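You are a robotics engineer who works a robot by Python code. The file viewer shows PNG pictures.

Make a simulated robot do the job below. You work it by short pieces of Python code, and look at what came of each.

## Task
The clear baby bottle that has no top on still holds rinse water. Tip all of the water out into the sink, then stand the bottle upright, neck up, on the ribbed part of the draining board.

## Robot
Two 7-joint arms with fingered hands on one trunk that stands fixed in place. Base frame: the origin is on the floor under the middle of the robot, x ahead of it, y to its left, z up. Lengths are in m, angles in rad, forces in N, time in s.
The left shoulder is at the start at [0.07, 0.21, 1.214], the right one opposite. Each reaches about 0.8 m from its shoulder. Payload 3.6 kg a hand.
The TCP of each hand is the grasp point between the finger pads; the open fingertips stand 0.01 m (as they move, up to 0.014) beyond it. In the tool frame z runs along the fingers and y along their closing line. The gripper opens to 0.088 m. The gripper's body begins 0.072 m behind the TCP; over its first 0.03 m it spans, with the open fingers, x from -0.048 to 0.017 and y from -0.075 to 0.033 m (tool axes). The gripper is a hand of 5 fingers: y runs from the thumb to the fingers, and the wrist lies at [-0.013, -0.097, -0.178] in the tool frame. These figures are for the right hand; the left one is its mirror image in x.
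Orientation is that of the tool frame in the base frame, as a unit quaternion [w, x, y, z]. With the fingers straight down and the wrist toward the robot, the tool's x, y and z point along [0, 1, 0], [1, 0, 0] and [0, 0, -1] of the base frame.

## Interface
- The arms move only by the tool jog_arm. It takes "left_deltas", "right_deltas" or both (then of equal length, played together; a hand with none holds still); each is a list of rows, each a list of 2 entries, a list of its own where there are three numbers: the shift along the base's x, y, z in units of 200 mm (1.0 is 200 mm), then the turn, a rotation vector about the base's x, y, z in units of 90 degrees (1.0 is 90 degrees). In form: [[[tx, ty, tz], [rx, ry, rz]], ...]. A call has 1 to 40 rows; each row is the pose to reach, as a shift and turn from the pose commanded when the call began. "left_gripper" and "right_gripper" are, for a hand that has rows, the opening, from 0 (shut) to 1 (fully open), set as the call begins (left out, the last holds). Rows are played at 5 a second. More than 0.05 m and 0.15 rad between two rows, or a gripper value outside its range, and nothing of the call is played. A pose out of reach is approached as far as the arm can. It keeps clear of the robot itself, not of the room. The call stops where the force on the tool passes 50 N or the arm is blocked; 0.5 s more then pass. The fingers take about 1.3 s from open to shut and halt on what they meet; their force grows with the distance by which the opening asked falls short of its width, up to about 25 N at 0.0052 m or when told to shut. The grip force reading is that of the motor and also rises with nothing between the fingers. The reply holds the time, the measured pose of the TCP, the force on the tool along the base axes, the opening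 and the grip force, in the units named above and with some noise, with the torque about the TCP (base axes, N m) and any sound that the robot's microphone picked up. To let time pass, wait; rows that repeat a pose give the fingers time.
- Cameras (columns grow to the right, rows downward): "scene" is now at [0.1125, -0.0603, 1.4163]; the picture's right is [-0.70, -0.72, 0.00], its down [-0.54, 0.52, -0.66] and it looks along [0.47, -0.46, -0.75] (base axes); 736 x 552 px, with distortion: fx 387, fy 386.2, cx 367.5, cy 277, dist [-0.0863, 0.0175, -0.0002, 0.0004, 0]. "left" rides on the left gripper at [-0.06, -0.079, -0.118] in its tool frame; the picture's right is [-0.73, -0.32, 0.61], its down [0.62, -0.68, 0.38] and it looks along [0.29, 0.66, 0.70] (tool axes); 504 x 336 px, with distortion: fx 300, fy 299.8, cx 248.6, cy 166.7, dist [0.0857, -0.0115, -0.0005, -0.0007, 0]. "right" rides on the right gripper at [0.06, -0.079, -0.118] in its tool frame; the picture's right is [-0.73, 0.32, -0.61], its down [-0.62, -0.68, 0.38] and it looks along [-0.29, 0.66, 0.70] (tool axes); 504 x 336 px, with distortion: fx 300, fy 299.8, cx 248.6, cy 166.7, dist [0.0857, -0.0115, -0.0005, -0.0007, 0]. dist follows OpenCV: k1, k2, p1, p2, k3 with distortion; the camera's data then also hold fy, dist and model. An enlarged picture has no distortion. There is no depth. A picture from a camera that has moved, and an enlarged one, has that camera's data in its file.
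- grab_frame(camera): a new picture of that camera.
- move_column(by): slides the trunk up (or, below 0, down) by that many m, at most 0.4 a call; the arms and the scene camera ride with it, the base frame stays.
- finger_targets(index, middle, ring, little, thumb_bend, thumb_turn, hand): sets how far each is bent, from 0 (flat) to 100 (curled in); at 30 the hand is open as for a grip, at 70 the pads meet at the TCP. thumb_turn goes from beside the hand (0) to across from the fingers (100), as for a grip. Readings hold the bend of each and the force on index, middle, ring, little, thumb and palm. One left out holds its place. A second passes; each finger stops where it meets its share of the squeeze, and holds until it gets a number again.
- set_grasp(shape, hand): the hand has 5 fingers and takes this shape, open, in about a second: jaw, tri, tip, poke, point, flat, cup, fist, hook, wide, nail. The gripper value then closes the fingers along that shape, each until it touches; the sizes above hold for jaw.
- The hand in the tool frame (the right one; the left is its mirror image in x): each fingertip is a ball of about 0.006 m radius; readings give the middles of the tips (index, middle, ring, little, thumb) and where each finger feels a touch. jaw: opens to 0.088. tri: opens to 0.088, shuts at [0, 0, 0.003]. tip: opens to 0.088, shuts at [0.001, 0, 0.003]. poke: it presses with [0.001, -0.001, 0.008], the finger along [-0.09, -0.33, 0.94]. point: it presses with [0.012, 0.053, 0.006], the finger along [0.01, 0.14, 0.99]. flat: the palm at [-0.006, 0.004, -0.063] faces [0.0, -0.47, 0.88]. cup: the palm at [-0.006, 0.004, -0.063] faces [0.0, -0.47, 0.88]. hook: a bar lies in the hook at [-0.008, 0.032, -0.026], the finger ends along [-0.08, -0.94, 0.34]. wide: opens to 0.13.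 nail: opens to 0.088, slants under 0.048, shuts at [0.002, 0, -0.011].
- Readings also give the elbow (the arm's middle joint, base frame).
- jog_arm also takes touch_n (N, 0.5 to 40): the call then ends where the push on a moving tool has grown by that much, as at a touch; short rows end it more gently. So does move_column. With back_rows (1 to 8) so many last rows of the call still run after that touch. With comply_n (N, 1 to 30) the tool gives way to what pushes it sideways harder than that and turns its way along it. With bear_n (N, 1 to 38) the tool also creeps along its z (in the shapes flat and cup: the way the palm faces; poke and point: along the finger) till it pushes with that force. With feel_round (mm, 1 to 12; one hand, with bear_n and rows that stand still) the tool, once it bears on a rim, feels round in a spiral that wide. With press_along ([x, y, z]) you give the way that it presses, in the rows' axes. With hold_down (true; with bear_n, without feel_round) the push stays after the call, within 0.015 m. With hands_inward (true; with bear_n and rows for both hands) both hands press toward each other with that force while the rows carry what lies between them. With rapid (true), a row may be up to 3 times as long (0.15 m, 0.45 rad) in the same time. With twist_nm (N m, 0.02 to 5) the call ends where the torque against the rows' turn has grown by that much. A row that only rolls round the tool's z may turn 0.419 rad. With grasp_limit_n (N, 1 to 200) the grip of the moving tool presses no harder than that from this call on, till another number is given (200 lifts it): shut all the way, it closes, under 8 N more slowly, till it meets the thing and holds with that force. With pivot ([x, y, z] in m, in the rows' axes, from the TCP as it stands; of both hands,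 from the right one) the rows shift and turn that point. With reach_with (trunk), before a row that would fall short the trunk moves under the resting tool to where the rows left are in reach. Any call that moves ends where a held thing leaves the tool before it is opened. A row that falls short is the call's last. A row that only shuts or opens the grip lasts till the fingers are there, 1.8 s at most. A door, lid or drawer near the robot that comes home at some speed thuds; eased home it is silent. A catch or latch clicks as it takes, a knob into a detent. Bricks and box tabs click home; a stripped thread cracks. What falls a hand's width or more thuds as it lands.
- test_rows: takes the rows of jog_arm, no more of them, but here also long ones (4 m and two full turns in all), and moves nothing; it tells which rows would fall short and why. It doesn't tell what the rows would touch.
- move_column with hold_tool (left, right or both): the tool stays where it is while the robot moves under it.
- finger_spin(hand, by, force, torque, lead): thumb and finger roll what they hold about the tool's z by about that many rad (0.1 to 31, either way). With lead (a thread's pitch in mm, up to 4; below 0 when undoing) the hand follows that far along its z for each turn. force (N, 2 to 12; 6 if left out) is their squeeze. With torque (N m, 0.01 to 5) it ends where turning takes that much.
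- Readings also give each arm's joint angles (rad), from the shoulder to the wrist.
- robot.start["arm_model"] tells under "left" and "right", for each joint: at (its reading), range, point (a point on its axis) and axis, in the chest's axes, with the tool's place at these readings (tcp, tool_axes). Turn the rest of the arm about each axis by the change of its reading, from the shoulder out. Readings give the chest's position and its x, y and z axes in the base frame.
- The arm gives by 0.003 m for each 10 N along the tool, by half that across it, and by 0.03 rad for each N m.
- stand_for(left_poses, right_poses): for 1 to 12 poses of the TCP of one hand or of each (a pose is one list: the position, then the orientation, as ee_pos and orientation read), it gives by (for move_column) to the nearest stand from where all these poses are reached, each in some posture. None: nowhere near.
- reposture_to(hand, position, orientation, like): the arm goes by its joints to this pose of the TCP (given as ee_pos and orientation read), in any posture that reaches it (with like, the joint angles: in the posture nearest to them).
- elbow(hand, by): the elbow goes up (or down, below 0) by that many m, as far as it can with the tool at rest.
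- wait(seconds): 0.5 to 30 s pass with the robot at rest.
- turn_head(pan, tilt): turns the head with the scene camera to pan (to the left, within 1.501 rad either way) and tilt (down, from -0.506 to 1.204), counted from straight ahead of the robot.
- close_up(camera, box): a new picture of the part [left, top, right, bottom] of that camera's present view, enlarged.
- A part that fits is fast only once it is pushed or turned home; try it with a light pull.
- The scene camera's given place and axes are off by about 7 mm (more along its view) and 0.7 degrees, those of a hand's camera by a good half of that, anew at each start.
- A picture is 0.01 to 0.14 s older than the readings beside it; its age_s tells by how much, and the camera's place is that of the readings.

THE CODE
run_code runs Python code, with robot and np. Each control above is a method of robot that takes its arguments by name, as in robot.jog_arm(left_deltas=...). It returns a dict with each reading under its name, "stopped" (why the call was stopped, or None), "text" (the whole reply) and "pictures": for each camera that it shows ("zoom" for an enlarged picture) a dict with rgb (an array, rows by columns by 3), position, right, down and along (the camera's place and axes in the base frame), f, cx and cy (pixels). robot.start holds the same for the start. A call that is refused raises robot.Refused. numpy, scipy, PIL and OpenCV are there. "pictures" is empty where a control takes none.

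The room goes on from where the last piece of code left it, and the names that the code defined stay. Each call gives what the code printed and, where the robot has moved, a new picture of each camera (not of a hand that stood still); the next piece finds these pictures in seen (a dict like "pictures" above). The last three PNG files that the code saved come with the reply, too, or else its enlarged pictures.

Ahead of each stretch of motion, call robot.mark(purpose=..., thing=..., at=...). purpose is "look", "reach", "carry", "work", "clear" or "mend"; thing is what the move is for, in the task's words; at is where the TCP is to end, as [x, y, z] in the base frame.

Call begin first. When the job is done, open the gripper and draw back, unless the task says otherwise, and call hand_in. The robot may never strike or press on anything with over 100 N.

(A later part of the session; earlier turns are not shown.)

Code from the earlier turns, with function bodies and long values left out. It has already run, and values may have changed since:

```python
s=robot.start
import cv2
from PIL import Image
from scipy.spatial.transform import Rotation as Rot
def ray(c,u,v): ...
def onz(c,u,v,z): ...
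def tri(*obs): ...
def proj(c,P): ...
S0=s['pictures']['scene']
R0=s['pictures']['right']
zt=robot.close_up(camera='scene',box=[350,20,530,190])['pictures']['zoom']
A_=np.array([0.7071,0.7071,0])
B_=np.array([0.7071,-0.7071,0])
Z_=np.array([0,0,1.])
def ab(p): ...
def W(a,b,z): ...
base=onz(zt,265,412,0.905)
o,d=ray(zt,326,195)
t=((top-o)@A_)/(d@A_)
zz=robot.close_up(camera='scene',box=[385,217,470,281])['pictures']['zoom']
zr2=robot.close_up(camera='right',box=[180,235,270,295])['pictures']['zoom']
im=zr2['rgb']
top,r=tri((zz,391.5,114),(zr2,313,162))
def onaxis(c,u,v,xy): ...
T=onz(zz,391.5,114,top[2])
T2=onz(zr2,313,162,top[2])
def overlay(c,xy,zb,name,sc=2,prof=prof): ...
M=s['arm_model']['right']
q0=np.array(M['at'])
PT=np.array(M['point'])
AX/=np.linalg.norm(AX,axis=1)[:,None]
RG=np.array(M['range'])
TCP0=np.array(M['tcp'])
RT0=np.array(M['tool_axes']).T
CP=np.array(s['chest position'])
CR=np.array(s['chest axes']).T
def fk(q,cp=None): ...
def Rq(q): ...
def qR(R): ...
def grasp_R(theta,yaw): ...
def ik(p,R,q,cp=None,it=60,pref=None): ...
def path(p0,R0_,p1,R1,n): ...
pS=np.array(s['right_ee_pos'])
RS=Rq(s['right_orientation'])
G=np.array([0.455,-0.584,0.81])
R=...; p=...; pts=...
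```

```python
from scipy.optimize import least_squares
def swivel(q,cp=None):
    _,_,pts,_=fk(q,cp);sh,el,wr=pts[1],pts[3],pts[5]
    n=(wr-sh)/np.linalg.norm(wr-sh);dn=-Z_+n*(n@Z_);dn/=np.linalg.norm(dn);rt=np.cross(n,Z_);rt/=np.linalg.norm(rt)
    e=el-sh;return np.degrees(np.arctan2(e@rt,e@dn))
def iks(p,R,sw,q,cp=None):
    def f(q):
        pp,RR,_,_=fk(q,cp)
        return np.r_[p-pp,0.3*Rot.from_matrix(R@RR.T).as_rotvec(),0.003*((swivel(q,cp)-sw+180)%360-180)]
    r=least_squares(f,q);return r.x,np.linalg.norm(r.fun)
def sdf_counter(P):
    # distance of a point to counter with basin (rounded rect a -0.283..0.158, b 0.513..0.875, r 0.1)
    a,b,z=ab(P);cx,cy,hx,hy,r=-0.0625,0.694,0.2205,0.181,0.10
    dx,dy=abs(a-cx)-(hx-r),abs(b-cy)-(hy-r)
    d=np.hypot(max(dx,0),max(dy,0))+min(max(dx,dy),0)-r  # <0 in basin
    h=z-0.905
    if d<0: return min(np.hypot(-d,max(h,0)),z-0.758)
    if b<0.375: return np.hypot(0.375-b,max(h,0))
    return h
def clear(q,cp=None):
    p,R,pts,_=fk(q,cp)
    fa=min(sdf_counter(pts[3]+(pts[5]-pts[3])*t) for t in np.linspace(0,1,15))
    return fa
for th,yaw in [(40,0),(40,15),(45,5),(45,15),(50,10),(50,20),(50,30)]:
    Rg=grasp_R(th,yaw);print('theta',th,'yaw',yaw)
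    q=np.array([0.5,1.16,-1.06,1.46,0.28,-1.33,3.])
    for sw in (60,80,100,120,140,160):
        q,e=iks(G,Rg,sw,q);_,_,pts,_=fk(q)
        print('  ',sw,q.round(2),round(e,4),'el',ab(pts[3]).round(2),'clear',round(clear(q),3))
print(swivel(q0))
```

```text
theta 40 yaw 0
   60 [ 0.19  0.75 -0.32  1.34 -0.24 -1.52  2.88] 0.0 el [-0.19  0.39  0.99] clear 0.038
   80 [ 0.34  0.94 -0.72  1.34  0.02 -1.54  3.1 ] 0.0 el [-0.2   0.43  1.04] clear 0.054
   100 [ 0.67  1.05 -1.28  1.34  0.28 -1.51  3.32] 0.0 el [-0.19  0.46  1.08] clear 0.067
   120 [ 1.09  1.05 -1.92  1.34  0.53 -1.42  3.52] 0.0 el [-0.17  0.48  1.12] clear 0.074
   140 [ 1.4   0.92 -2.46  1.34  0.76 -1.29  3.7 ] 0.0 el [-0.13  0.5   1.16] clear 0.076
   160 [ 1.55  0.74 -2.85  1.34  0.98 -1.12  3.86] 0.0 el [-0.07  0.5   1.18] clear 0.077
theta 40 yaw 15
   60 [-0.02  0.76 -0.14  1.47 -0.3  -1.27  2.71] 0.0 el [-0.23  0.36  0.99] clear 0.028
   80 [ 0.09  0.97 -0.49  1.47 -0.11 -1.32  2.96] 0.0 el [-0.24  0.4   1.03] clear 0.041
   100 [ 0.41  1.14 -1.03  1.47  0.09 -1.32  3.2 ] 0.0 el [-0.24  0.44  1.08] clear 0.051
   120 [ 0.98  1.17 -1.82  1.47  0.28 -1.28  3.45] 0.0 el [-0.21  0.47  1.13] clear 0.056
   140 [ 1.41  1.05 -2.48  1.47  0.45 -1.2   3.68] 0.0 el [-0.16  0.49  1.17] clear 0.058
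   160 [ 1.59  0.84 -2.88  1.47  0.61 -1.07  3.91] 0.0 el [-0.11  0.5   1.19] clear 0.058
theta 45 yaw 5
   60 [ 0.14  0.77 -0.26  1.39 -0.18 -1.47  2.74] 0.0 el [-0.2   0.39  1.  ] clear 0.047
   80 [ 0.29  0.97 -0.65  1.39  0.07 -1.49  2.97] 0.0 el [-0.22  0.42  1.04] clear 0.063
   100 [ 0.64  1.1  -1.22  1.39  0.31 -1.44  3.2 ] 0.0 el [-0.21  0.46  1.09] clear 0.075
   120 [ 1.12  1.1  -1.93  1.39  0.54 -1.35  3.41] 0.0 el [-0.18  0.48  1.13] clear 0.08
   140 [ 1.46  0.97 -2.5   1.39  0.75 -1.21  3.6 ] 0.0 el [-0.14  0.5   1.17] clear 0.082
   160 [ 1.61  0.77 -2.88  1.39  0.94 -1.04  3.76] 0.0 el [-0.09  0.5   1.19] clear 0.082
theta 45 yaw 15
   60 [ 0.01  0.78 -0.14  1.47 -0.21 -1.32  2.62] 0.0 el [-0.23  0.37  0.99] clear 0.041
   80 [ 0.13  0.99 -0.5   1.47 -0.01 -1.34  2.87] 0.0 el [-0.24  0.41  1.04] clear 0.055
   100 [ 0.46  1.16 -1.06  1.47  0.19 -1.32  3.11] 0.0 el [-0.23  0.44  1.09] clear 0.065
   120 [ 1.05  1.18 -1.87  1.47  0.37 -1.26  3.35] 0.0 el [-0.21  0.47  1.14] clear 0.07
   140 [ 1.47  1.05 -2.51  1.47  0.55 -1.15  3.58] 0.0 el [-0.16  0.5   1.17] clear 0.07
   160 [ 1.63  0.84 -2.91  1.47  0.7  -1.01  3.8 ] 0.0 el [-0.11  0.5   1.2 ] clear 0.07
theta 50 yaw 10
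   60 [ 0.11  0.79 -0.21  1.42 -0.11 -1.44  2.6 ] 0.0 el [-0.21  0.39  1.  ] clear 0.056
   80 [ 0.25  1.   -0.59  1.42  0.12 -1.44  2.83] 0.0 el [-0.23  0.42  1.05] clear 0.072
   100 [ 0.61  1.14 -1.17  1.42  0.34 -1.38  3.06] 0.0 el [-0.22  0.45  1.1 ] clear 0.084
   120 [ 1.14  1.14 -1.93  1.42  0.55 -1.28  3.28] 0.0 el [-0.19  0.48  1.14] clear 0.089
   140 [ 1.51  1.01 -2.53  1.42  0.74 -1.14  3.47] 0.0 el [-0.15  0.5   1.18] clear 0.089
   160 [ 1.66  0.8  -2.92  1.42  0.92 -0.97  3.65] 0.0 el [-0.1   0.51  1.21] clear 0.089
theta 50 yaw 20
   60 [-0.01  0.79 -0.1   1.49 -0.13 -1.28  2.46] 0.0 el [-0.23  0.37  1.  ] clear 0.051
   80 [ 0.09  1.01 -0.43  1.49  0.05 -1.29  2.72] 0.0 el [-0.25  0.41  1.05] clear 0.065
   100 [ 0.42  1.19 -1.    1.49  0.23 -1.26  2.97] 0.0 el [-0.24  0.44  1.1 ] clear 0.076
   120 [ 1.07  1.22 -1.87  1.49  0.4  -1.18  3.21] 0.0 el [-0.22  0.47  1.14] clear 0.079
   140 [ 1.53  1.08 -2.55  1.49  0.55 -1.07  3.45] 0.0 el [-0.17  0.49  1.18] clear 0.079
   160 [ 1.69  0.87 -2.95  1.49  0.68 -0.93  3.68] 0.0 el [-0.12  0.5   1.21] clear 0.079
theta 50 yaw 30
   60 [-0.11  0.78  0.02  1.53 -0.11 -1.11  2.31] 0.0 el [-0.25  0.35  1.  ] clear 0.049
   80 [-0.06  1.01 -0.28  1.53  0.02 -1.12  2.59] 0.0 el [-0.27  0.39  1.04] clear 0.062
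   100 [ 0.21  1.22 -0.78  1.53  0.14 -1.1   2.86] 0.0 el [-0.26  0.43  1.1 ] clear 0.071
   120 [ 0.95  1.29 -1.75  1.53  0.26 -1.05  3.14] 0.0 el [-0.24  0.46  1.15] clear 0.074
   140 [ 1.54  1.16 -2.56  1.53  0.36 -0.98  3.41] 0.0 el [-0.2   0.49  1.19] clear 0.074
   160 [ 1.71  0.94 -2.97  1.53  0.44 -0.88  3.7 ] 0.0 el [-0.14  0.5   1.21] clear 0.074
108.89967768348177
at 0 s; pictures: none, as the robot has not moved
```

```python
_,_,pts,axs=fk(q0);pts=pts+(pS-fk(q0)[0])
for w in (0,0.02,0.03,0.04,0.05):
    P=pts[5]-axs[5]*w;print(w,proj(S0,P),(P-S0['position'])@S0['along'])
for t in (0.2,0.35):
    P=pts[5]+(pts[3]-pts[5])*t
    for uv in [(640,54),(736,73)]:
        o,d=ray(S0,*uv);n=np.cross(d,pts[3]-pts[5]);n/=np.linalg.norm(n);print('forearm edge',abs((pts[5]-o)@n))
o,d=ray(S0,600,58);print('wrist outline',np.linalg.norm(np.cross(pts[5]-o,d)))
def rows_from(p0,R0_,poses):
    return [[((p-p0)/0.2).tolist(),(Rot.from_matrix(R@R0_.T).as_rotvec()/(np.pi/2)).tolist()] for p,R in poses]
for th,yaw in [(50,20),(50,25),(47,22)]:
    Rg=grasp_R(th,yaw)
    PRE=G-0.11*Rg[:,2]
    ps=path(pS,RS,PRE,Rg,20)+path(PRE,Rg,G,Rg,6)
    r=robot.test_rows(right_deltas=rows_from(pS,RS,ps));print(th,yaw,r)
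print(np.degrees(np.linalg.norm(Rot.from_matrix(Rg@RS.T).as_rotvec())))
```

```text
0 [[614.4194   3.0983]] 0.27076665190799976
0.02 [[606.8927  11.1849]] 0.26202844447251533
0.03 [[602.9171  15.4564]] 0.25765934075477304
0.04 [[598.7881  19.8926]] 0.2532902370370309
0.05 [[594.496   24.5043]] 0.24892113331928867
forearm edge 0.028964059979568517
forearm edge 0.027499843126968373
forearm edge 0.028964059979568517
forearm edge 0.027499843126968373
wrist outline 0.037860085289859936
50 20 {'stopped': None, 'text': 'right hand would fall short: row 19, 20, 21, 22, 23, 24, 25, 26 (row 19: joint 6, 7 at its end (1 is at the shoulder); short by 0.005 m and 0.035 rad; another posture of the arm reaches the last pose; with reach_with the robot looks for a place from which the rows are in reach)\nright fingertips at the last pose, as now bent (base frame): [[0.437, -0.63, 0.813], [0.428, -0.626, 0.803], [0.416, -0.621, 0.796], [0.399, -0.611, 0.8], [0.475, -0.538, 0.81]]', 'right hand would fall short': 'row 19, 20, 21, 22, 23, 24, 25, 26 (row 19: joint 6, 7 at its end (1 is at the shoulder); short by 0.005 m and 0.035 rad; another posture of the arm reaches the last pose; with reach_with the robot looks for a place from which the rows are in reach)', 'right fingertips at the last pose, as now bent (base frame)': [[0.437, -0.63, 0.813], [0.428, -0.626, 0.803], [0.416, -0.621, 0.796], [0.399, -0.611, 0.8], [0.475, -0.538, 0.81]], 'pictures': {}}
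50 25 {'stopped': None, 'text': 'right hand would fall short: row 20, 21, 22, 23, 24, 25, 26 (row 20: joint 3, 7 at its end (1 is at the shoulder); short by 0.006 m and 0.035 rad; another posture of the arm reaches the last pose; with reach_with the robot looks for a place from which the rows are in reach)\nright fingertips at the last pose, as now bent (base frame): [[0.441, -0.631, 0.813], [0.432, -0.628, 0.803], [0.42, -0.624, 0.796], [0.401, -0.615, 0.8], [0.471, -0.536, 0.81]]', 'right hand would fall short': 'row 20, 21, 22, 23, 24, 25, 26 (row 20: joint 3, 7 at its end (1 is at the shoulder); short by 0.006 m and 0.035 rad; another posture of the arm reaches the last pose; with reach_with the robot looks for a place from which the rows are in reach)', 'right fingertips at the last pose, as now bent (base frame)': [[0.441, -0.631, 0.813], [0.432, -0.628, 0.803], [0.42, -0.624, 0.796], [0.401, -0.615, 0.8], [0.471, -0.536, 0.81]], 'pictures': {}}
47 22 {'stopped': None, 'text': 'right hand would fall short: row 19, 20, 21, 22, 23, 24, 25, 26 (row 19: joint 3, 6, 7 at its end (1 is at the shoulder); short by 0.004 m and 0.017 rad; another posture of the arm reaches the last pose; with reach_with the robot looks for a place from which the rows are in reach)\nright fingertips at the last pose, as now bent (base frame): [[0.439, -0.63, 0.813], [0.43, -0.627, 0.803], [0.418, -0.623, 0.795], [0.4, -0.613, 0.798], [0.474, -0.537, 0.81]]', 'right hand would fall short': 'row 19, 20, 21, 22, 23, 24, 25, 26 (row 19: joint 3, 6, 7 at its end (1 is at the shoulder); short by 0.004 m and 0.017 rad; another posture of the arm reaches the last pose; with reach_with the robot looks for a place from which the rows are in reach)', 'right fingertips at the last pose, as now bent (base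 frame)': [[0.439, -0.63, 0.813], [0.43, -0.627, 0.803], [0.418, -0.623, 0.795], [0.4, -0.613, 0.798], [0.474, -0.537, 0.81]], 'pictures': {}}
118.28426387571155
at 0 s; pictures: scene
```

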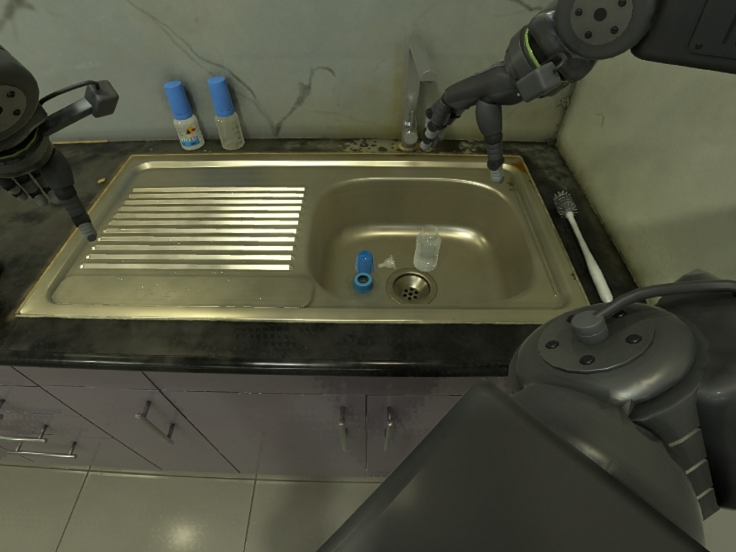

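```python
for th,yaw in [(50,35),(50,45),(45,45),(45,55),(50,55),(45,65)]:
    Rg=grasp_R(th,yaw)
    PRE=G-0.11*Rg[:,2]
    ps=path(pS,RS,PRE,Rg,20)+path(PRE,Rg,G,Rg,6)
    r=robot.test_rows(right_deltas=rows_from(pS,RS,ps));print(th,yaw,r['text'].split('\n')[0][:230])
    q=np.array([0.5,1.16,-1.06,1.46,0.28,-1.33,3.])
    for sw in (70,90,110,130):
        q,e=iks(G,Rg,sw,q);_,_,pts,_=fk(q)
        print('  ',sw,q.round(2),round(e,4),'el',ab(pts[3]).round(2),'wr',ab(pts[5]).round(2),'clear',round(clear(q),3))
```

```text
50 35 right hand would fall short: row 22, 23, 24, 25, 26 (row 22: joint 3, 7 at its end (1 is at the shoulder); short by 0.011 m and 0.0 rad; another posture of the arm reaches the last pose; with reach_with the robot looks for a place
   70 [-0.15  0.89 -0.06  1.54 -0.04 -1.03  2.37] 0.0 el [-0.27  0.36  1.02] wr [-0.08  0.58  0.94] clear 0.054
   90 [-0.05  1.12 -0.4   1.54  0.06 -1.02  2.66] 0.0 el [-0.28  0.4   1.07] wr [-0.08  0.58  0.94] clear 0.065
   110 [ 0.4   1.3  -1.09  1.54  0.15 -1.    2.95] 0.0 el [-0.26  0.44  1.12] wr [-0.08  0.58  0.94] clear 0.072
   130 [ 1.29  1.28 -2.2   1.54  0.23 -0.95  3.25] 0.0 el [-0.23  0.47  1.17] wr [-0.08  0.58  0.94] clear 0.073
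50 45 right hand would fall short: row 23, 24, 25, 26 (row 23: joint 3, 7 at its end (1 is at the shoulder); short by 0.007 m and 0.0 rad; another posture of the arm reaches the last pose; with reach_with the robot looks for a place fro
   70 [-0.24  0.88  0.05  1.53  0.02 -0.84  2.18] 0.0 el [-0.28  0.35  1.02] wr [-0.11  0.58  0.94] clear 0.053
   90 [-0.2   1.11 -0.24  1.53  0.04 -0.83  2.52] 0.0 el [-0.29  0.39  1.07] wr [-0.11  0.58  0.94] clear 0.065
   110 [ 0.15  1.32 -0.82  1.53  0.06 -0.81  2.86] 0.0 el [-0.28  0.43  1.12] wr [-0.11  0.58  0.94] clear 0.072
   130 [ 1.2   1.35 -2.1   1.53  0.07 -0.8   3.2 ] 0.0 el [-0.25  0.46  1.17] wr [-0.11  0.58  0.94] clear 0.073
45 45 right hand would fall short: row 22, 23, 24, 25, 26 (row 22: joint 3, 7 at its end (1 is at the shoulder); short by 0.014 m and 0.0 rad; another posture of the arm reaches the last pose; with reach_with the robot looks for a place
   70 [-0.27  0.85  0.07  1.53 -0.07 -0.75  2.29] 0.0 el [-0.28  0.34  1.01] wr [-0.12  0.57  0.93] clear 0.042
   90 [-0.24  1.09 -0.21  1.53 -0.08 -0.77  2.64] 0.0 el [-0.29  0.38  1.06] wr [-0.12  0.57  0.93] clear 0.052
   110 [ 0.05  1.3  -0.74  1.53 -0.08 -0.79  2.99] 0.0 el [-0.28  0.42  1.12] wr [-0.12  0.57  0.93] clear 0.059
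   130 [ 1.05  1.36 -1.97  1.53 -0.07 -0.81  3.34] 0.0 el [-0.25  0.46  1.16] wr [-0.12  0.57  0.93] clear 0.062
45 55 right hand would fall short: row 24 (row 24: joint 5 at its end (1 is at the shoulder); short by 0.01 m and 0.0 rad; another posture of the arm reaches the last pose; with reach_with the robot looks for a place from which the rows
   70 [-0.31  0.84  0.16  1.49  0.1  -0.55  2.02] 0.0 el [-0.29  0.34  1.02] wr [-0.15  0.58  0.93] clear 0.043
   90 [-0.33  1.07 -0.09  1.49 -0.05 -0.55  2.48] 0.0 el [-0.3   0.37  1.07] wr [-0.15  0.58  0.93] clear 0.055
   110 [-0.14  1.29 -0.53  1.49 -0.18 -0.57  2.94] 0.0 el [-0.3   0.41  1.11] wr [-0.15  0.58  0.93] clear 0.064
   130 [ 0.84  1.4  -1.76  1.49 -0.28 -0.63  3.35] 0.0 el [-0.27  0.45  1.16] wr [-0.15  0.58  0.93] clear 0.068
50 55 right hand would fall short: row 24, 25, 26 (row 24: joint 3, 7 at its end (1 is at the shoulder); short by 0.015 m and 0.0 rad; another posture of the arm reaches the last pose; with reach_with the robot looks for a place from wh
   70 [-0.29  0.87  0.14  1.5   0.16 -0.65  1.93] 0.0 el [-0.29  0.35  1.02] wr [-0.14  0.58  0.94] clear 0.054
   90 [-0.29  1.1  -0.12  1.5   0.08 -0.62  2.34] 0.0 el [-0.3   0.38  1.07] wr [-0.14  0.58  0.94] clear 0.067
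   110 [-0.06  1.32 -0.59  1.5  -0.01 -0.61  2.76] 0.0 el [-0.29  0.42  1.12] wr [-0.14  0.58  0.94] clear 0.075
   130 [ 1.05  1.4  -1.95  1.5  -0.11 -0.62  3.18] 0.0 el [-0.26  0.45  1.17] wr [-0.14  0.58  0.94] clear 0.079
45 65 every row is in reach
   70 [-0.32  0.85  0.22  1.41  0.46 -0.39  1.56] 0.0 el [-0.29  0.34  1.02] wr [-0.17  0.59  0.93] clear 0.047
   90 [-0.36  1.07 -0.02  1.41  0.11 -0.32  2.21] 0.0 el [-0.31  0.37  1.07] wr [-0.17  0.59  0.93] clear 0.058
   110 [-0.24  1.28 -0.41  1.41 -0.31 -0.34  2.93] 0.0 el [-0.3   0.4   1.11] wr [-0.17  0.59  0.93] clear 0.07
   130 [ 0.62  1.42 -1.52  1.41 -0.56 -0.44  3.48] 0.0 el [-0.28  0.44  1.15] wr [-0.17  0.59  0.93] clear 0.076
at 0 s; pictures: scene
```

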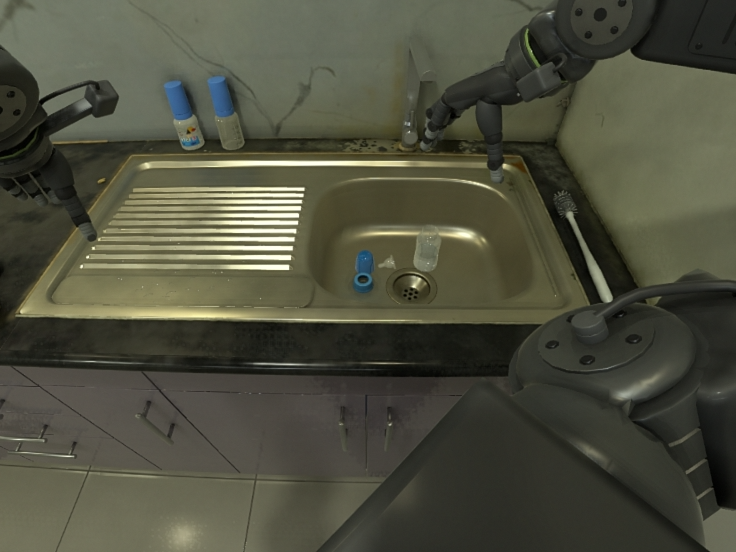

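```python
Hh=np.array([0,0.6039,0.7971])
CAM=np.array([0.06,-0.079,-0.118])
for th,yaw in [(48,40),(48,50)]:
    Rg=grasp_R(th,yaw);PRE=G-0.11*Rg[:,2]
    qp,e=iks(PRE,Rg,90,np.array([-0.2,1.11,-0.24,1.53,0.04,-0.83,2.52]));print(qp.round(2),e)
    for t in np.linspace(0,1,11):
        q=q0+(qp-q0)*t;p,R,pts,_=fk(q)
        print(round(t,1),'tcp',ab(p).round(2),'wr',ab(pts[5]).round(2),'el',ab(pts[3]).round(2),'cam',ab(p+R@CAM).round(2))
# try jog variants
def ss(t): t=np.clip(t,0,1);return t*t*(3-2*t)
for th,yaw in [(48,50),(48,58),(50,62),(45,60)]:
  Rg=grasp_R(th,yaw);PRE=G-0.11*Rg[:,2]
  rv=Rot.from_matrix(Rg@RS.T).as_rotvec()
  for nm,fp,fr in [('lin',lambda t:t,lambda t:t),('rotfirst',lambda t:t**1.5,lambda t:1-(1-t)**1.7),('posfirst',lambda t:1-(1-t)**1.7,lambda t:t**1.4)]:
    ps=[(pS+(PRE-pS)*fp(t),Rot.from_rotvec(rv*fr(t)).as_matrix()@RS) for t in np.linspace(0,1,21)[1:]]+path(PRE,Rg,G,Rg,6)
    r=robot.test_rows(right_deltas=rows_from(pS,RS,ps));print(th,yaw,nm,r['text'].split('\n')[0][:130])
```

```text
[-0.87  1.08  0.46  1.96  0.1  -1.02  2.5 ] 5.566534899787871e-09
0.0 tcp [-0.07  0.51  1.17] wr [-0.14  0.45  1.35] el [-0.36  0.26  1.37] cam [-0.08  0.42  1.29]
0.1 tcp [-0.04  0.54  1.15] wr [-0.11  0.48  1.33] el [-0.34  0.31  1.37] cam [-0.04  0.44  1.27]
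0.2 tcp [-0.01  0.56  1.13] wr [-0.07  0.49  1.31] el [-0.32  0.35  1.35] cam [-0.01  0.46  1.25]
0.3 tcp [0.02 0.57 1.1 ] wr [-0.05  0.51  1.28] el [-0.31  0.39  1.33] cam [0.03 0.48 1.22]
0.4 tcp [0.04 0.59 1.07] wr [-0.03  0.52  1.24] el [-0.3   0.42  1.3 ] cam [0.05 0.5  1.19]
0.5 tcp [0.06 0.61 1.04] wr [-0.02  0.53  1.21] el [-0.29  0.43  1.26] cam [0.07 0.52 1.16]
0.6 tcp [0.06 0.62 1.01] wr [-0.02  0.53  1.17] el [-0.29  0.44  1.22] cam [0.07 0.54 1.14]
0.7 tcp [0.04 0.64 0.97] wr [-0.04  0.54  1.13] el [-0.3   0.43  1.18] cam [0.05 0.56 1.1 ]
0.8 tcp [0.01 0.66 0.94] wr [-0.06  0.54  1.09] el [-0.32  0.4   1.14] cam [0.02 0.58 1.07]
0.9 tcp [-0.05  0.67  0.91] wr [-0.1   0.53  1.05] el [-0.33  0.37  1.12] cam [-0.03  0.6   1.04]
1.0 tcp [-0.14  0.68  0.89] wr [-0.15  0.52  1.02] el [-0.35  0.33  1.11] cam [-0.1   0.6   1.02]
[-0.93  1.03  0.57  1.89  0.18 -0.76  2.28] 1.0371056438316921e-13
0.0 tcp [-0.07  0.51  1.17] wr [-0.14  0.45  1.35] el [-0.36  0.26  1.37] cam [-0.08  0.42  1.29]
0.1 tcp [-0.03  0.54  1.16] wr [-0.1   0.48  1.34] el [-0.34  0.31  1.37] cam [-0.04  0.44  1.27]
0.2 tcp [0.   0.56 1.13] wr [-0.07  0.5   1.31] el [-0.32  0.36  1.35] cam [-0.    0.46  1.25]
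0.3 tcp [0.04 0.58 1.11] wr [-0.04  0.51  1.28] el [-0.31  0.39  1.33] cam [0.03 0.48 1.23]
0.4 tcp [0.07 0.59 1.08] wr [-0.03  0.53  1.25] el [-0.3   0.42  1.29] cam [0.05 0.5  1.2 ]
0.5 tcp [0.08 0.61 1.05] wr [-0.02  0.54  1.21] el [-0.29  0.43  1.25] cam [0.07 0.52 1.18]
0.6 tcp [0.08 0.63 1.02] wr [-0.03  0.55  1.17] el [-0.3   0.43  1.21] cam [0.07 0.54 1.15]
0.7 tcp [0.06 0.65 0.99] wr [-0.05  0.55  1.13] el [-0.3   0.42  1.17] cam [0.05 0.57 1.11]
0.8 tcp [0.02 0.67 0.95] wr [-0.08  0.55  1.08] el [-0.32  0.4   1.14] cam [0.01 0.59 1.08]
0.9 tcp [-0.05  0.68  0.92] wr [-0.12  0.55  1.05] el [-0.34  0.36  1.12] cam [-0.05  0.6   1.05]
1.0 tcp [-0.15  0.69  0.89] wr [-0.18  0.53  1.02] el [-0.36  0.32  1.11] cam [-0.12  0.6   1.02]
48 50 lin right hand would fall short: row 23, 24, 25, 26 (row 23: joint 3, 7 at its end (1 is at the shoulder); short by 0.01 m and 0.0 rad
48 50 rotfirst right hand would fall short: row 23, 24, 25, 26 (row 23: joint 3, 7 at its end (1 is at the shoulder); short by 0.01 m and 0.0 rad
48 50 posfirst right hand would fall short: row 23, 24, 25, 26 (row 23: joint 3, 7 at its end (1 is at the shoulder); short by 0.01 m and 0.0 rad
48 58 lin right hand would fall short: row 23, 24, 25, 26 (row 23: joint 3, 7 at its end (1 is at the shoulder); short by 0.006 m and 0.0 ra
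48 58 rotfirst right hand would fall short: row 23, 24, 25, 26 (row 23: joint 3, 7 at its end (1 is at the shoulder); short by 0.006 m and 0.0 ra
48 58 posfirst right hand would fall short: row 25, 26 (row 25: joint 1 at its end (1 is at the shoulder); short by 0.013 m and 0.0 rad; another 
50 62 lin right hand would fall short: row 25, 26 (row 25: joint 1 at its end (1 is at the shoulder); short by 0.009 m and 0.0 rad; another 
50 62 rotfirst right hand would fall short: row 24, 25, 26 (row 24: joint 3, 7 at its end (1 is at the shoulder); short by 0.014 m and 0.0 rad; a
50 62 posfirst right hand would fall short: row 25, 26 (row 25: joint 1 at its end (1 is at the shoulder); short by 0.009 m and 0.0 rad; another 
45 60 lin every row is in reach
45 60 rotfirst right hand would fall short: row 24, 25, 26 (row 24: joint 2, 3 at its end (1 is at the shoulder); short by 0.012 m and 0.0 rad; a
45 60 posfirst every row is in reach
at 0 s; pictures: scene
```

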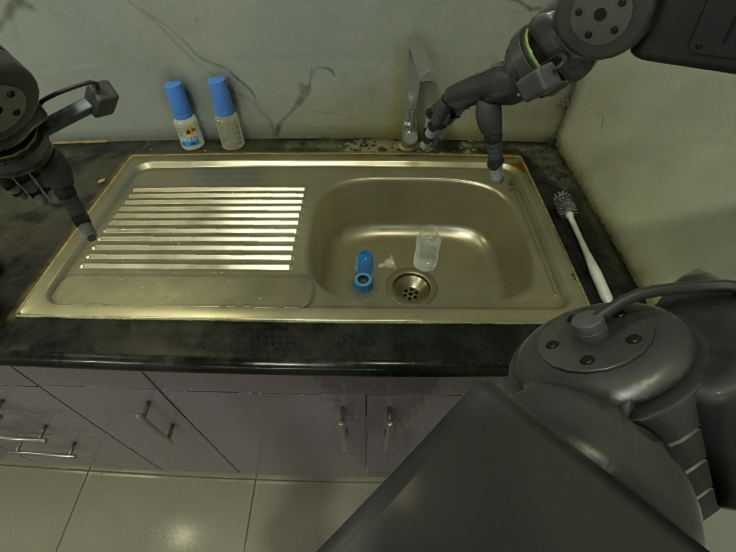

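```python
def bez(P,t):
    P=[np.array(x,float) for x in P]
    while len(P)>1: P=[P[i]*(1-t)+P[i+1]*t for i in range(len(P)-1)]
    return P[0]
def sim(ps,q,show=3,cp=None):
    out=[]
    for i,(p,R) in enumerate(ps):
        q,e=ik(p,R,q,cp);out.append(q)
        if show and (i%show==show-1 or i==len(ps)-1):
            _,_,pts,_=fk(q,cp);print(i+1,q.round(2),round(e,3),'tcp',ab(p).round(2),'wr',ab(pts[5]).round(2),'el',ab(pts[3]).round(2),'sw',round(swivel(q,cp)),'clr',round(clear(q,cp),3))
    return out
def approach(th,yaw,ctrl,back=0.025,up=0.105,n=22):
    Rg=grasp_R(th,yaw);f=Rg[:,2].copy();f[2]=0;f/=np.linalg.norm(f)
    PRE=G-back*f+up*Z_
    rv=Rot.from_matrix(Rg@RS.T).as_rotvec()
    ps=[(bez([pS,ctrl,PRE],t),Rot.from_rotvec(rv*t).as_matrix()@RS) for t in np.linspace(0,1,n+1)[1:]]
    return ps,PRE,Rg
for th,yaw in [(48,35),(48,45)]:
  for c in [(-0.06,0.70,1.08),(-0.02,0.72,1.08),(0.03,0.72,1.08),(0.03,0.76,1.05)]:
    ps,PRE,Rg=approach(th,yaw,W(*c));ps=ps+path(PRE,Rg,G,Rg,5)
    r=robot.test_rows(right_deltas=rows_from(pS,RS,ps));print(th,yaw,c,r['text'].split('\n')[0][:130])
    if yaw==45: sim(ps,q0,show=5)
```

```text
48 35 (-0.06, 0.7, 1.08) every row is in reach
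48 35 (-0.02, 0.72, 1.08) every row is in reach
48 35 (0.03, 0.72, 1.08) every row is in reach
48 35 (0.03, 0.76, 1.05) every row is in reach
48 45 (-0.06, 0.7, 1.08) every row is in reach
5 [ 0.62  2.31 -0.83  2.21  1.7  -0.47  0.67] 0.0 tcp [-0.07  0.59  1.13] wr [-0.15  0.51  1.29] el [-0.34  0.3   1.38] sw 121 clr 0.383
10 [ 0.63  2.11 -0.96  2.13  1.   -0.48  1.52] 0.0 tcp [-0.07  0.65  1.07] wr [-0.15  0.53  1.22] el [-0.34  0.34  1.34] sw 119 clr 0.316
15 [ 0.85  1.9  -1.26  2.04  0.55 -0.66  2.11] 0.0 tcp [-0.08  0.69  1.01] wr [-0.14  0.55  1.15] el [-0.34  0.37  1.27] sw 113 clr 0.245
20 [ 0.91  1.73 -1.49  1.93  0.26 -0.81  2.69] 0.0 tcp [-0.1   0.71  0.94] wr [-0.14  0.56  1.07] el [-0.33  0.4   1.23] sw 116 clr 0.171
25 [ 0.7   1.5  -1.47  1.68  0.07 -0.84  3.  ] 0.012 tcp [-0.1   0.73  0.85] wr [-0.12  0.57  0.98] el [-0.29  0.44  1.18] sw 121 clr 0.09
27 [ 0.32  1.35 -1.07  1.53  0.   -0.8   3.  ] 0.001 tcp [-0.09  0.73  0.81] wr [-0.11  0.58  0.93] el [-0.28  0.44  1.13] sw 115 clr 0.068
48 45 (-0.02, 0.72, 1.08) every row is in reach
5 [ 0.56  2.29 -0.76  2.19  1.66 -0.47  0.74] 0.0 tcp [-0.05  0.6   1.13] wr [-0.14  0.51  1.29] el [-0.33  0.31  1.38] sw 122 clr 0.383
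10 [ 0.54  2.06 -0.86  2.1   0.99 -0.52  1.56] 0.0 tcp [-0.05  0.66  1.07] wr [-0.13  0.54  1.22] el [-0.33  0.36  1.33] sw 118 clr 0.317
15 [ 0.71  1.85 -1.11  2.01  0.56 -0.68  2.13] 0.0 tcp [-0.07  0.7   1.01] wr [-0.13  0.56  1.15] el [-0.33  0.39  1.27] sw 113 clr 0.247
20 [ 0.74  1.72 -1.32  1.91  0.27 -0.81  2.71] 0.0 tcp [-0.09  0.72  0.94] wr [-0.13  0.56  1.07] el [-0.32  0.41  1.23] sw 116 clr 0.172
25 [ 0.58  1.49 -1.34  1.68  0.07 -0.84  3.  ] 0.008 tcp [-0.1   0.73  0.85] wr [-0.12  0.57  0.98] el [-0.29  0.44  1.18] sw 120 clr 0.09
27 [ 0.32  1.35 -1.06  1.53  0.   -0.8   3.  ] 0.001 tcp [-0.09  0.73  0.81] wr [-0.11  0.58  0.93] el [-0.28  0.44  1.13] sw 115 clr 0.068
48 45 (0.03, 0.72, 1.08) every row is in reach
5 [ 0.49  2.28 -0.69  2.2   1.6  -0.47  0.85] 0.0 tcp [-0.03  0.6   1.13] wr [-0.12  0.51  1.29] el [-0.32  0.32  1.39] sw 123 clr 0.383
10 [ 0.45  2.01 -0.74  2.1   0.95 -0.59  1.62] 0.0 tcp [-0.03  0.66  1.07] wr [-0.11  0.54  1.22] el [-0.32  0.38  1.33] sw 116 clr 0.317
15 [ 0.56  1.81 -0.95  2.02  0.55 -0.74  2.16] 0.0 tcp [-0.04  0.7   1.01] wr [-0.11  0.56  1.15] el [-0.32  0.4   1.27] sw 112 clr 0.247
20 [ 0.57  1.71 -1.16  1.92  0.27 -0.83  2.73] 0.0 tcp [-0.09  0.72  0.94] wr [-0.12  0.56  1.07] el [-0.31  0.42  1.23] sw 117 clr 0.172
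25 [ 0.47  1.49 -1.21  1.68  0.07 -0.84  3.  ] 0.004 tcp [-0.1   0.73  0.85] wr [-0.12  0.57  0.98] el [-0.29  0.43  1.17] sw 119 clr 0.09
27 [ 0.32  1.35 -1.06  1.53  0.   -0.8   3.  ] 0.0 tcp [-0.09  0.73  0.81] wr [-0.11  0.58  0.93] el [-0.28  0.43  1.13] sw 115 clr 0.068
48 45 (0.03, 0.76, 1.05) every row is in reach
5 [ 0.46  2.23 -0.69  2.15  1.56 -0.47  0.84] 0.0 tcp [-0.03  0.61  1.11] wr [-0.12  0.53  1.28] el [-0.32  0.34  1.38] sw 122 clr 0.373
10 [ 0.42  1.94 -0.72  2.02  0.94 -0.58  1.57] 0.0 tcp [-0.03  0.68  1.06] wr [-0.11  0.56  1.21] el [-0.32  0.39  1.31] sw 115 clr 0.305
15 [ 0.52  1.76 -0.92  1.93  0.55 -0.71  2.13] 0.0 tcp [-0.04  0.72  1.  ] wr [-0.11  0.58  1.13] el [-0.32  0.41  1.25] sw 111 clr 0.238
20 [ 0.51  1.69 -1.11  1.88  0.27 -0.81  2.72] 0.0 tcp [-0.09  0.72  0.94] wr [-0.12  0.57  1.07] el [-0.31  0.42  1.23] sw 117 clr 0.169
25 [ 0.43  1.49 -1.17  1.68  0.07 -0.84  3.  ] 0.003 tcp [-0.1   0.73  0.85] wr [-0.12  0.57  0.98] el [-0.29  0.43  1.17] sw 119 clr 0.09
27 [ 0.32  1.35 -1.06  1.53  0.   -0.8   3.  ] 0.0 tcp [-0.09  0.73  0.81] wr [-0.11  0.58  0.93] el [-0.28  0.43  1.13] sw 115 clr 0.068
at 0 s; pictures: scene
```

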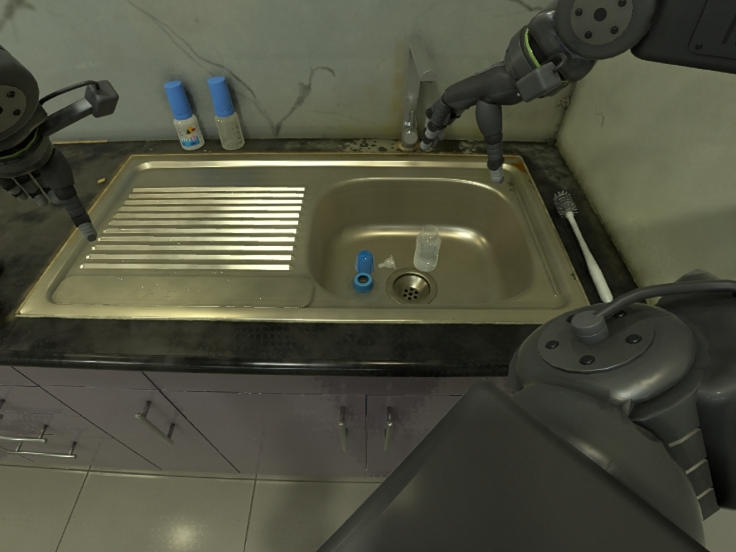

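```python
TH,YAW=48,42
def hframe(psi,phi):
    psi,phi=np.radians(psi),np.radians(phi)
    f=np.cos(psi)*B_+np.sin(psi)*A_
    h=f*np.cos(phi)+Z_*np.sin(phi);up=-f*np.sin(phi)+Z_*np.cos(phi)
    return np.stack([h,up,np.cross(h,up)],1)
def toolh(u):
    up=u-(u@Hh)*Hh;up/=np.linalg.norm(up);return np.stack([Hh,up,np.cross(Hh,up)],1)
def Rh(psi,phi,rho,u): return hframe(psi,phi)@Rot.from_rotvec([np.radians(rho),0,0]).as_matrix()@toolh(u).T
def angs(R):
    h=R@Hh;return np.degrees(np.arctan2(h@A_,h@B_)),np.degrees(np.arcsin(h[2]))
Rg=grasp_R(TH,YAW);U=Rg.T@Z_;psi0,phi0=angs(Rg);print(psi0,phi0,np.abs(Rh(psi0,phi0,0,U)-Rg).max())
def pour_pose(t,pL,U=U,psi0=psi0,phi0=phi0,psi1=30,phi1=17,end=(-0.085,0.755,0.985)):
    R=Rh(psi0+(psi1-psi0)*t,phi0+(phi1-phi0)*t,-178*t,U)
    p=bez([pL,W(-0.15,0.755,0.90),W(-0.135,0.76,0.90),W(*end)],t)
    return p,R
pL=G+0.06*Z_
def report(p,R,U=U):
    u=R@U;tilt=np.degrees(np.arccos(u[2]));d=-Z_+u*u[2];d/=max(np.linalg.norm(d),1e-9)
    lip=p+0.055*u+0.017*d
    cam=p+R@CAM;wr=p+R@np.array([-0.013,-0.097,-0.178])
    def sd(P): return np.hypot(np.linalg.norm((P-lip)[:2]),max(0,P[2]-lip[2]))
    hp=[p+R@np.array(x) for x in [(0,-0.031,0.002),(0,-0.045,-0.04),(0,-0.05,-0.08),(0.005,0.031,0.002),(0.01,0.04,-0.04)]]
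    return f"tilt {tilt:.0f} lip {ab(lip).round(3)} cam {ab(cam).round(2)} c-clr {sdf_counter(cam):.3f} w-clr {sdf_counter(wr):.3f} stream-cam {sd(cam):.3f} stream-fing {min(map(sd,hp)):.3f}"
for t in np.linspace(0,1,11): print(round(t,1),report(*pour_pose(t,pL)))
psA,PRE,Rg=approach(TH,YAW,W(-0.03,0.71,1.08))
psG=path(PRE,Rg,G,Rg,5);psL=path(G,Rg,pL,Rg,3)
psP=[pour_pose(t,pL) for t in np.linspace(0,1,31)[1:]]
qs=sim(psA+psG+psL,q0,show=0);qs=sim(psP,qs[-1],show=3)
PLACE=W(0.27,0.69,0.898+0.052)
def back_pose(t,pE,above,U=U,psi1=30,phi1=17,psiP=22,phi0=phi0,rho1=-178):
    k=ss(t/0.75)*0.35+0.65*np.clip(t/0.75,0,1)
    R=Rh(psi1+(psiP-psi1)*t,phi1+(phi0-phi1)*k,rho1*(1-k),U)
    p=bez([pE,pE+W(0.0,-0.02,0.02),pE+W(0.03,-0.04,0.03),above+W(-0.06,0,0.05),above],t)
    return p,R
psB=[back_pose(t,psP[-1][0],PLACE+0.03*Z_) for t in np.linspace(0,1,37)[1:]]
print();qs=sim(psB,qs[-1],show=4)
allp=psA[1::2]+psG[-1:]+psL[-1:]+psP[2::3]+psB[2::3]+[(PLACE,psB[-1][1])]
print(len(allp),robot.test_rows(right_deltas=rows_from(pS,RS,allp))['text'])
```

```text
-6.549083135228166 -36.32471307739909 3.8316402029114904e-05
0.0 tilt 0 lip [-0.091  0.729  0.909] cam [-0.06  0.66  1.  ] c-clr 0.171 w-clr 0.108 stream-cam 0.120 stream-fing 0.027
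0.1 tilt 16 lip [-0.078  0.729  0.927] cam [-0.06  0.64  0.99] c-clr 0.155 w-clr 0.109 stream-cam 0.107 stream-fing 0.017
0.2 tilt 32 lip [-0.08   0.724  0.923] cam [-0.07  0.63  0.97] c-clr 0.134 w-clr 0.108 stream-cam 0.108 stream-fing 0.030
0.3 tilt 49 lip [-0.082  0.718  0.915] cam [-0.08  0.62  0.95] c-clr 0.113 w-clr 0.103 stream-cam 0.109 stream-fing 0.044
0.4 tilt 66 lip [-0.086  0.714  0.906] cam [-0.09  0.61  0.93] c-clr 0.096 w-clr 0.096 stream-cam 0.110 stream-fing 0.055
0.5 tilt 83 lip [-0.091  0.713  0.896] cam [-0.1   0.6   0.91] c-clr 0.089 w-clr 0.085 stream-cam 0.112 stream-fing 0.060
0.6 tilt 101 lip [-0.096  0.715  0.889] cam [-0.12  0.6   0.89] c-clr 0.092 w-clr 0.074 stream-cam 0.113 stream-fing 0.061
0.7 tilt 118 lip [-0.099  0.721  0.888] cam [-0.14  0.61  0.87] c-clr 0.101 w-clr 0.063 stream-cam 0.114 stream-fing 0.061
0.8 tilt 134 lip [-0.101  0.731  0.893] cam [-0.15  0.63  0.87] c-clr 0.111 w-clr 0.056 stream-cam 0.115 stream-fing 0.059
0.9 tilt 150 lip [-0.097  0.743  0.906] cam [-0.16  0.65  0.87] c-clr 0.116 w-clr 0.056 stream-cam 0.116 stream-fing 0.055
1.0 tilt 161 lip [-0.086  0.753  0.927] cam [-0.17  0.66  0.89] c-clr 0.117 w-clr 0.063 stream-cam 0.120 stream-fing 0.047
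3 [ 0.37  1.54 -1.08  1.7   0.01 -0.85  2.73] 0.0 tcp [-0.11  0.74  0.88] wr [-0.13  0.58  0.99] el [-0.3   0.43  1.19] sw 119 clr 0.11
6 [ 0.35  1.56 -1.1   1.69 -0.17 -0.82  2.54] 0.0 tcp [-0.12  0.75  0.89] wr [-0.14  0.58  0.99] el [-0.3   0.43  1.19] sw 122 clr 0.108
9 [ 0.33  1.58 -1.12  1.68 -0.35 -0.82  2.36] 0.0 tcp [-0.13  0.75  0.89] wr [-0.15  0.57  0.99] el [-0.3   0.43  1.2 ] sw 125 clr 0.104
12 [ 0.32  1.58 -1.13  1.68 -0.53 -0.86  2.17] 0.0 tcp [-0.13  0.75  0.9 ] wr [-0.16  0.57  0.98] el [-0.3   0.43  1.2 ] sw 126 clr 0.096
15 [ 0.3   1.56 -1.14  1.67 -0.69 -0.91  1.96] 0.0 tcp [-0.13  0.75  0.91] wr [-0.16  0.57  0.97] el [-0.3   0.43  1.19] sw 128 clr 0.085
18 [ 0.29  1.54 -1.16  1.65 -0.84 -0.97  1.73] 0.0 tcp [-0.13  0.76  0.92] wr [-0.16  0.56  0.96] el [-0.3   0.43  1.18] sw 128 clr 0.074
21 [ 0.29  1.51 -1.17  1.62 -0.98 -1.04  1.49] 0.0 tcp [-0.12  0.76  0.93] wr [-0.16  0.56  0.95] el [-0.3   0.43  1.17] sw 128 clr 0.063
24 [ 0.3   1.47 -1.18  1.58 -1.11 -1.1   1.25] 0.0 tcp [-0.11  0.76  0.94] wr [-0.16  0.56  0.94] el [-0.29  0.43  1.16] sw 128 clr 0.056
27 [ 0.31  1.43 -1.19  1.53 -1.22 -1.15  1.  ] 0.0 tcp [-0.1   0.76  0.96] wr [-0.16  0.57  0.93] el [-0.29  0.43  1.15] sw 126 clr 0.056
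30 [ 0.34  1.39 -1.19  1.48 -1.33 -1.19  0.75] 0.0 tcp [-0.08  0.75  0.98] wr [-0.15  0.57  0.92] el [-0.28  0.43  1.14] sw 124 clr 0.061

4 [ 0.33  1.53 -1.17  1.68 -1.2  -1.11  1.01] 0.0 tcp [-0.08  0.75  0.99] wr [-0.15  0.56  0.96] el [-0.3   0.43  1.18] sw 126 clr 0.073
8 [ 0.36  1.65 -1.14  1.84 -1.01 -0.97  1.35] 0.0 tcp [-0.07  0.74  1.  ] wr [-0.14  0.55  1.01] el [-0.31  0.42  1.22] sw 125 clr 0.111
12 [ 0.43  1.72 -1.09  1.94 -0.73 -0.78  1.65] 0.0 tcp [-0.04  0.73  1.01] wr [-0.12  0.55  1.06] el [-0.31  0.42  1.24] sw 120 clr 0.157
16 [ 0.5   1.69 -0.99  1.97 -0.28 -0.65  1.77] 0.0 tcp [-0.    0.72  1.01] wr [-0.09  0.56  1.1 ] el [-0.31  0.42  1.23] sw 112 clr 0.195
20 [ 0.57  1.55 -0.87  1.95  0.2  -0.72  1.78] 0.0 tcp [0.05 0.71 1.01] wr [-0.04  0.56  1.12] el [-0.29  0.44  1.2 ] sw 100 clr 0.22
24 [ 0.66  1.33 -0.8   1.9   0.44 -0.94  1.91] 0.0 tcp [0.11 0.7  1.01] wr [0.02 0.57 1.13] el [-0.25  0.46  1.15] sw 86 clr 0.232
28 [ 0.75  1.09 -0.78  1.8   0.45 -1.13  2.04] 0.0 tcp [0.17 0.7  1.01] wr [0.08 0.56 1.13] el [-0.2   0.47  1.11] sw 73 clr 0.206
32 [ 0.83  0.89 -0.83  1.68  0.35 -1.2   2.04] 0.0 tcp [0.23 0.69 1.  ] wr [0.14 0.56 1.12] el [-0.14  0.48  1.09] sw 67 clr 0.183
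36 [ 0.87  0.75 -0.87  1.55  0.27 -1.21  2.06] 0.0 tcp [0.27 0.69 0.98] wr [0.18 0.56 1.1 ] el [-0.1   0.47  1.07] sw 63 clr 0.17
36 every row is in reach
right fingertips at the last pose, as now bent (base frame): [[0.703, -0.338, 0.953], [0.694, -0.343, 0.943], [0.683, -0.349, 0.936], [0.664, -0.356, 0.939], [0.656, -0.251, 0.95]]
at 0 s; pictures: scene
```

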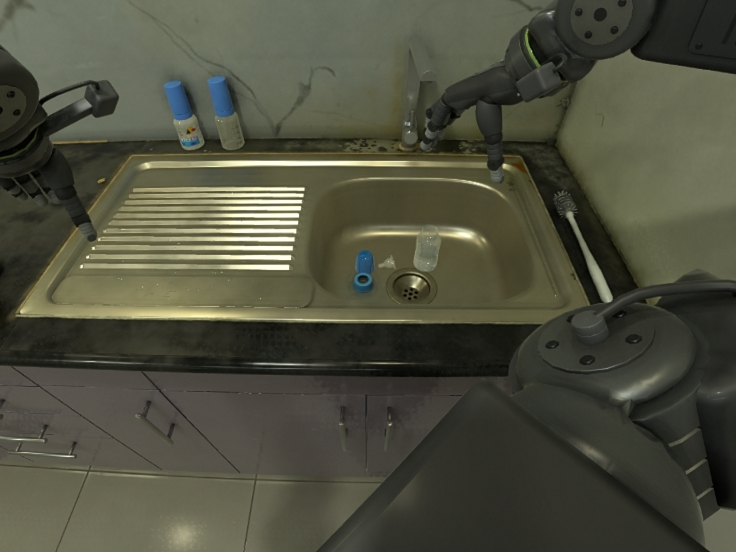

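```python
def trap(n,k=3):
    v=np.array([min(1,(i+1)/(k+1),(n-i)/(k+1)) for i in range(n)]);return np.cumsum(v)/v.sum()
rv=Rot.from_matrix(Rg@RS.T).as_rotvec();ctrl=W(-0.03,0.71,1.08)
psA=[(bez([pS,ctrl,PRE],t),Rot.from_rotvec(rv*t).as_matrix()@RS) for t in trap(21)]
def steps(p0,R0_,ps):
    a=[(p0,R0_)]+ps
    return max(np.linalg.norm(a[i+1][0]-a[i][0]) for i in range(len(ps))),max(Rot.from_matrix(a[i+1][1]@a[i][1].T).magnitude() for i in range(len(ps)))
print(steps(pS,RS,psA))
tp=W(-0.055,0.76,1.15)
print('tap',min(np.linalg.norm(p+R@np.array(x)-tp) for p,R in psA for x in [CAM,(0,0.06,0),(0,-0.055,0),(0,0.05,-0.06),(0.02,0.03,-0.09),(-0.048,0.03,-0.09)]))
t_=robot.test_rows(right_deltas=rows_from(pS,RS,psA+psG));print(t_['text'])
def brief(r):
    print('stopped',r['stopped'],'t',r['t'])
    for k in ['ee_pos','orientation','contact_force','moment','width','grasp_force','finger forces','bend','joint angles','elbow']: print(' ',k,r['right_'+k])
    print('  tcp ab',ab(r['right_ee_pos']),'elbow ab',ab(r['right_elbow']),'chest',r['chest position'])
    for k in r:
        if 'sound' in k or 'hear' in k or 'touch' in k: print(' ',k,r[k])
if t_['text'].startswith('every row'):
    robot.mark(purpose='reach',thing='the clear baby bottle with no top',at=G.tolist())
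    r=robot.jog_arm(right_deltas=rows_from(pS,RS,psA),right_gripper=1.0);brief(r)
    cmd=psA[-1];print(cmd[0],qR(cmd[1]))
```

```text
(np.float64(0.022113360581545376), 0.0970557778420368)
tap 0.06736147261806502
every row is in reach
right fingertips at the last pose, as now bent (base frame): [[0.456, -0.632, 0.813], [0.446, -0.633, 0.803], [0.434, -0.632, 0.796], [0.413, -0.629, 0.799], [0.457, -0.533, 0.81]]
stopped None t 5.7
  ee_pos [0.4284, -0.5818, 0.9164]
  orientation [0.01, 0.934, -0.025, 0.357]
  contact_force [0.1, 0.3, -0.7]
  moment [-0.03, 0.01, -0.02]
  width 0.0878
  grasp_force 0.1
  finger forces [0.0, 0.1, 0.1, 0.1, 0.1, 0.0]
  bend [30.0, 30.0, 30.0, 30.0, 30.0, 97.0]
  joint angles [0.806, 1.663, -1.454, 1.904, 0.222, -0.948, 2.927]
  elbow [0.0733, -0.5182, 1.2185]
  tcp ab [-0.1085  0.7143  0.9164] elbow ab [-0.3146  0.4182  1.2185] chest [0.0028, -0.0032, 1.2144]
[ 0.43   -0.5827  0.915 ] [np.float64(0.00938097929044567), np.float64(0.9332605118017326), np.float64(-0.02443828656565945), np.float64(0.35824514579943023)]
at 6 s; pictures: scene, right
```

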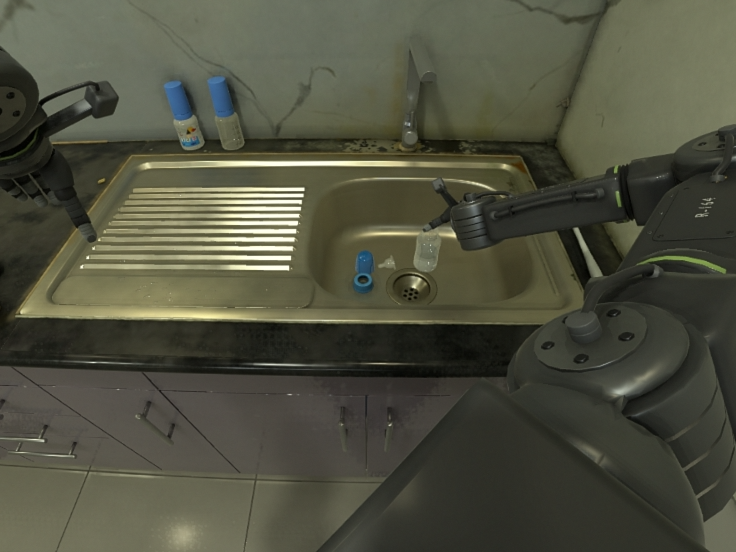

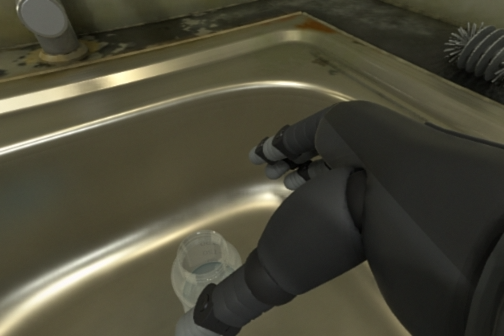

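```python
R1=seen['right'];S1=seen['scene']
zr3=robot.close_up(camera='right',box=[140,215,275,305])['pictures']['zoom']
print({k:v for k,v in zr3.items() if k!='rgb'})
overlay(zr3,G[:2],0.865-0.107,'o3.png',prof=[(0.107,0.0172),(0.078,0.0265),(0.044,0.024)])
Image.fromarray(zr3['rgb']).resize((1008,672),Image.LANCZOS).save('o4.png')
tips=np.array(r['right_fingertips']);pm=np.array(r['right_ee_pos']);Rm=Rq(r['right_orientation'])
print(proj(R1,tips@Rm.T+pm))
```

```text
{'position': array([ 0.3987, -0.5013,  1.0448]), 'right': array([-0.9624, -0.27  , -0.0307]), 'down': array([-0.1715,  0.6909, -0.7023]), 'along': array([ 0.2108, -0.6706, -0.7112]), 'f': 1126.6, 'cx': 403.7, 'cy': -179.5, 'age_s': 0.043}
[[262.3858 155.1126]
 [276.3525 170.3314]
 [294.4942 182.3999]
 [327.7202 187.4785]
 [198.2338 332.0338]]
at 6 s; pictures: o3.png, o4.png
```

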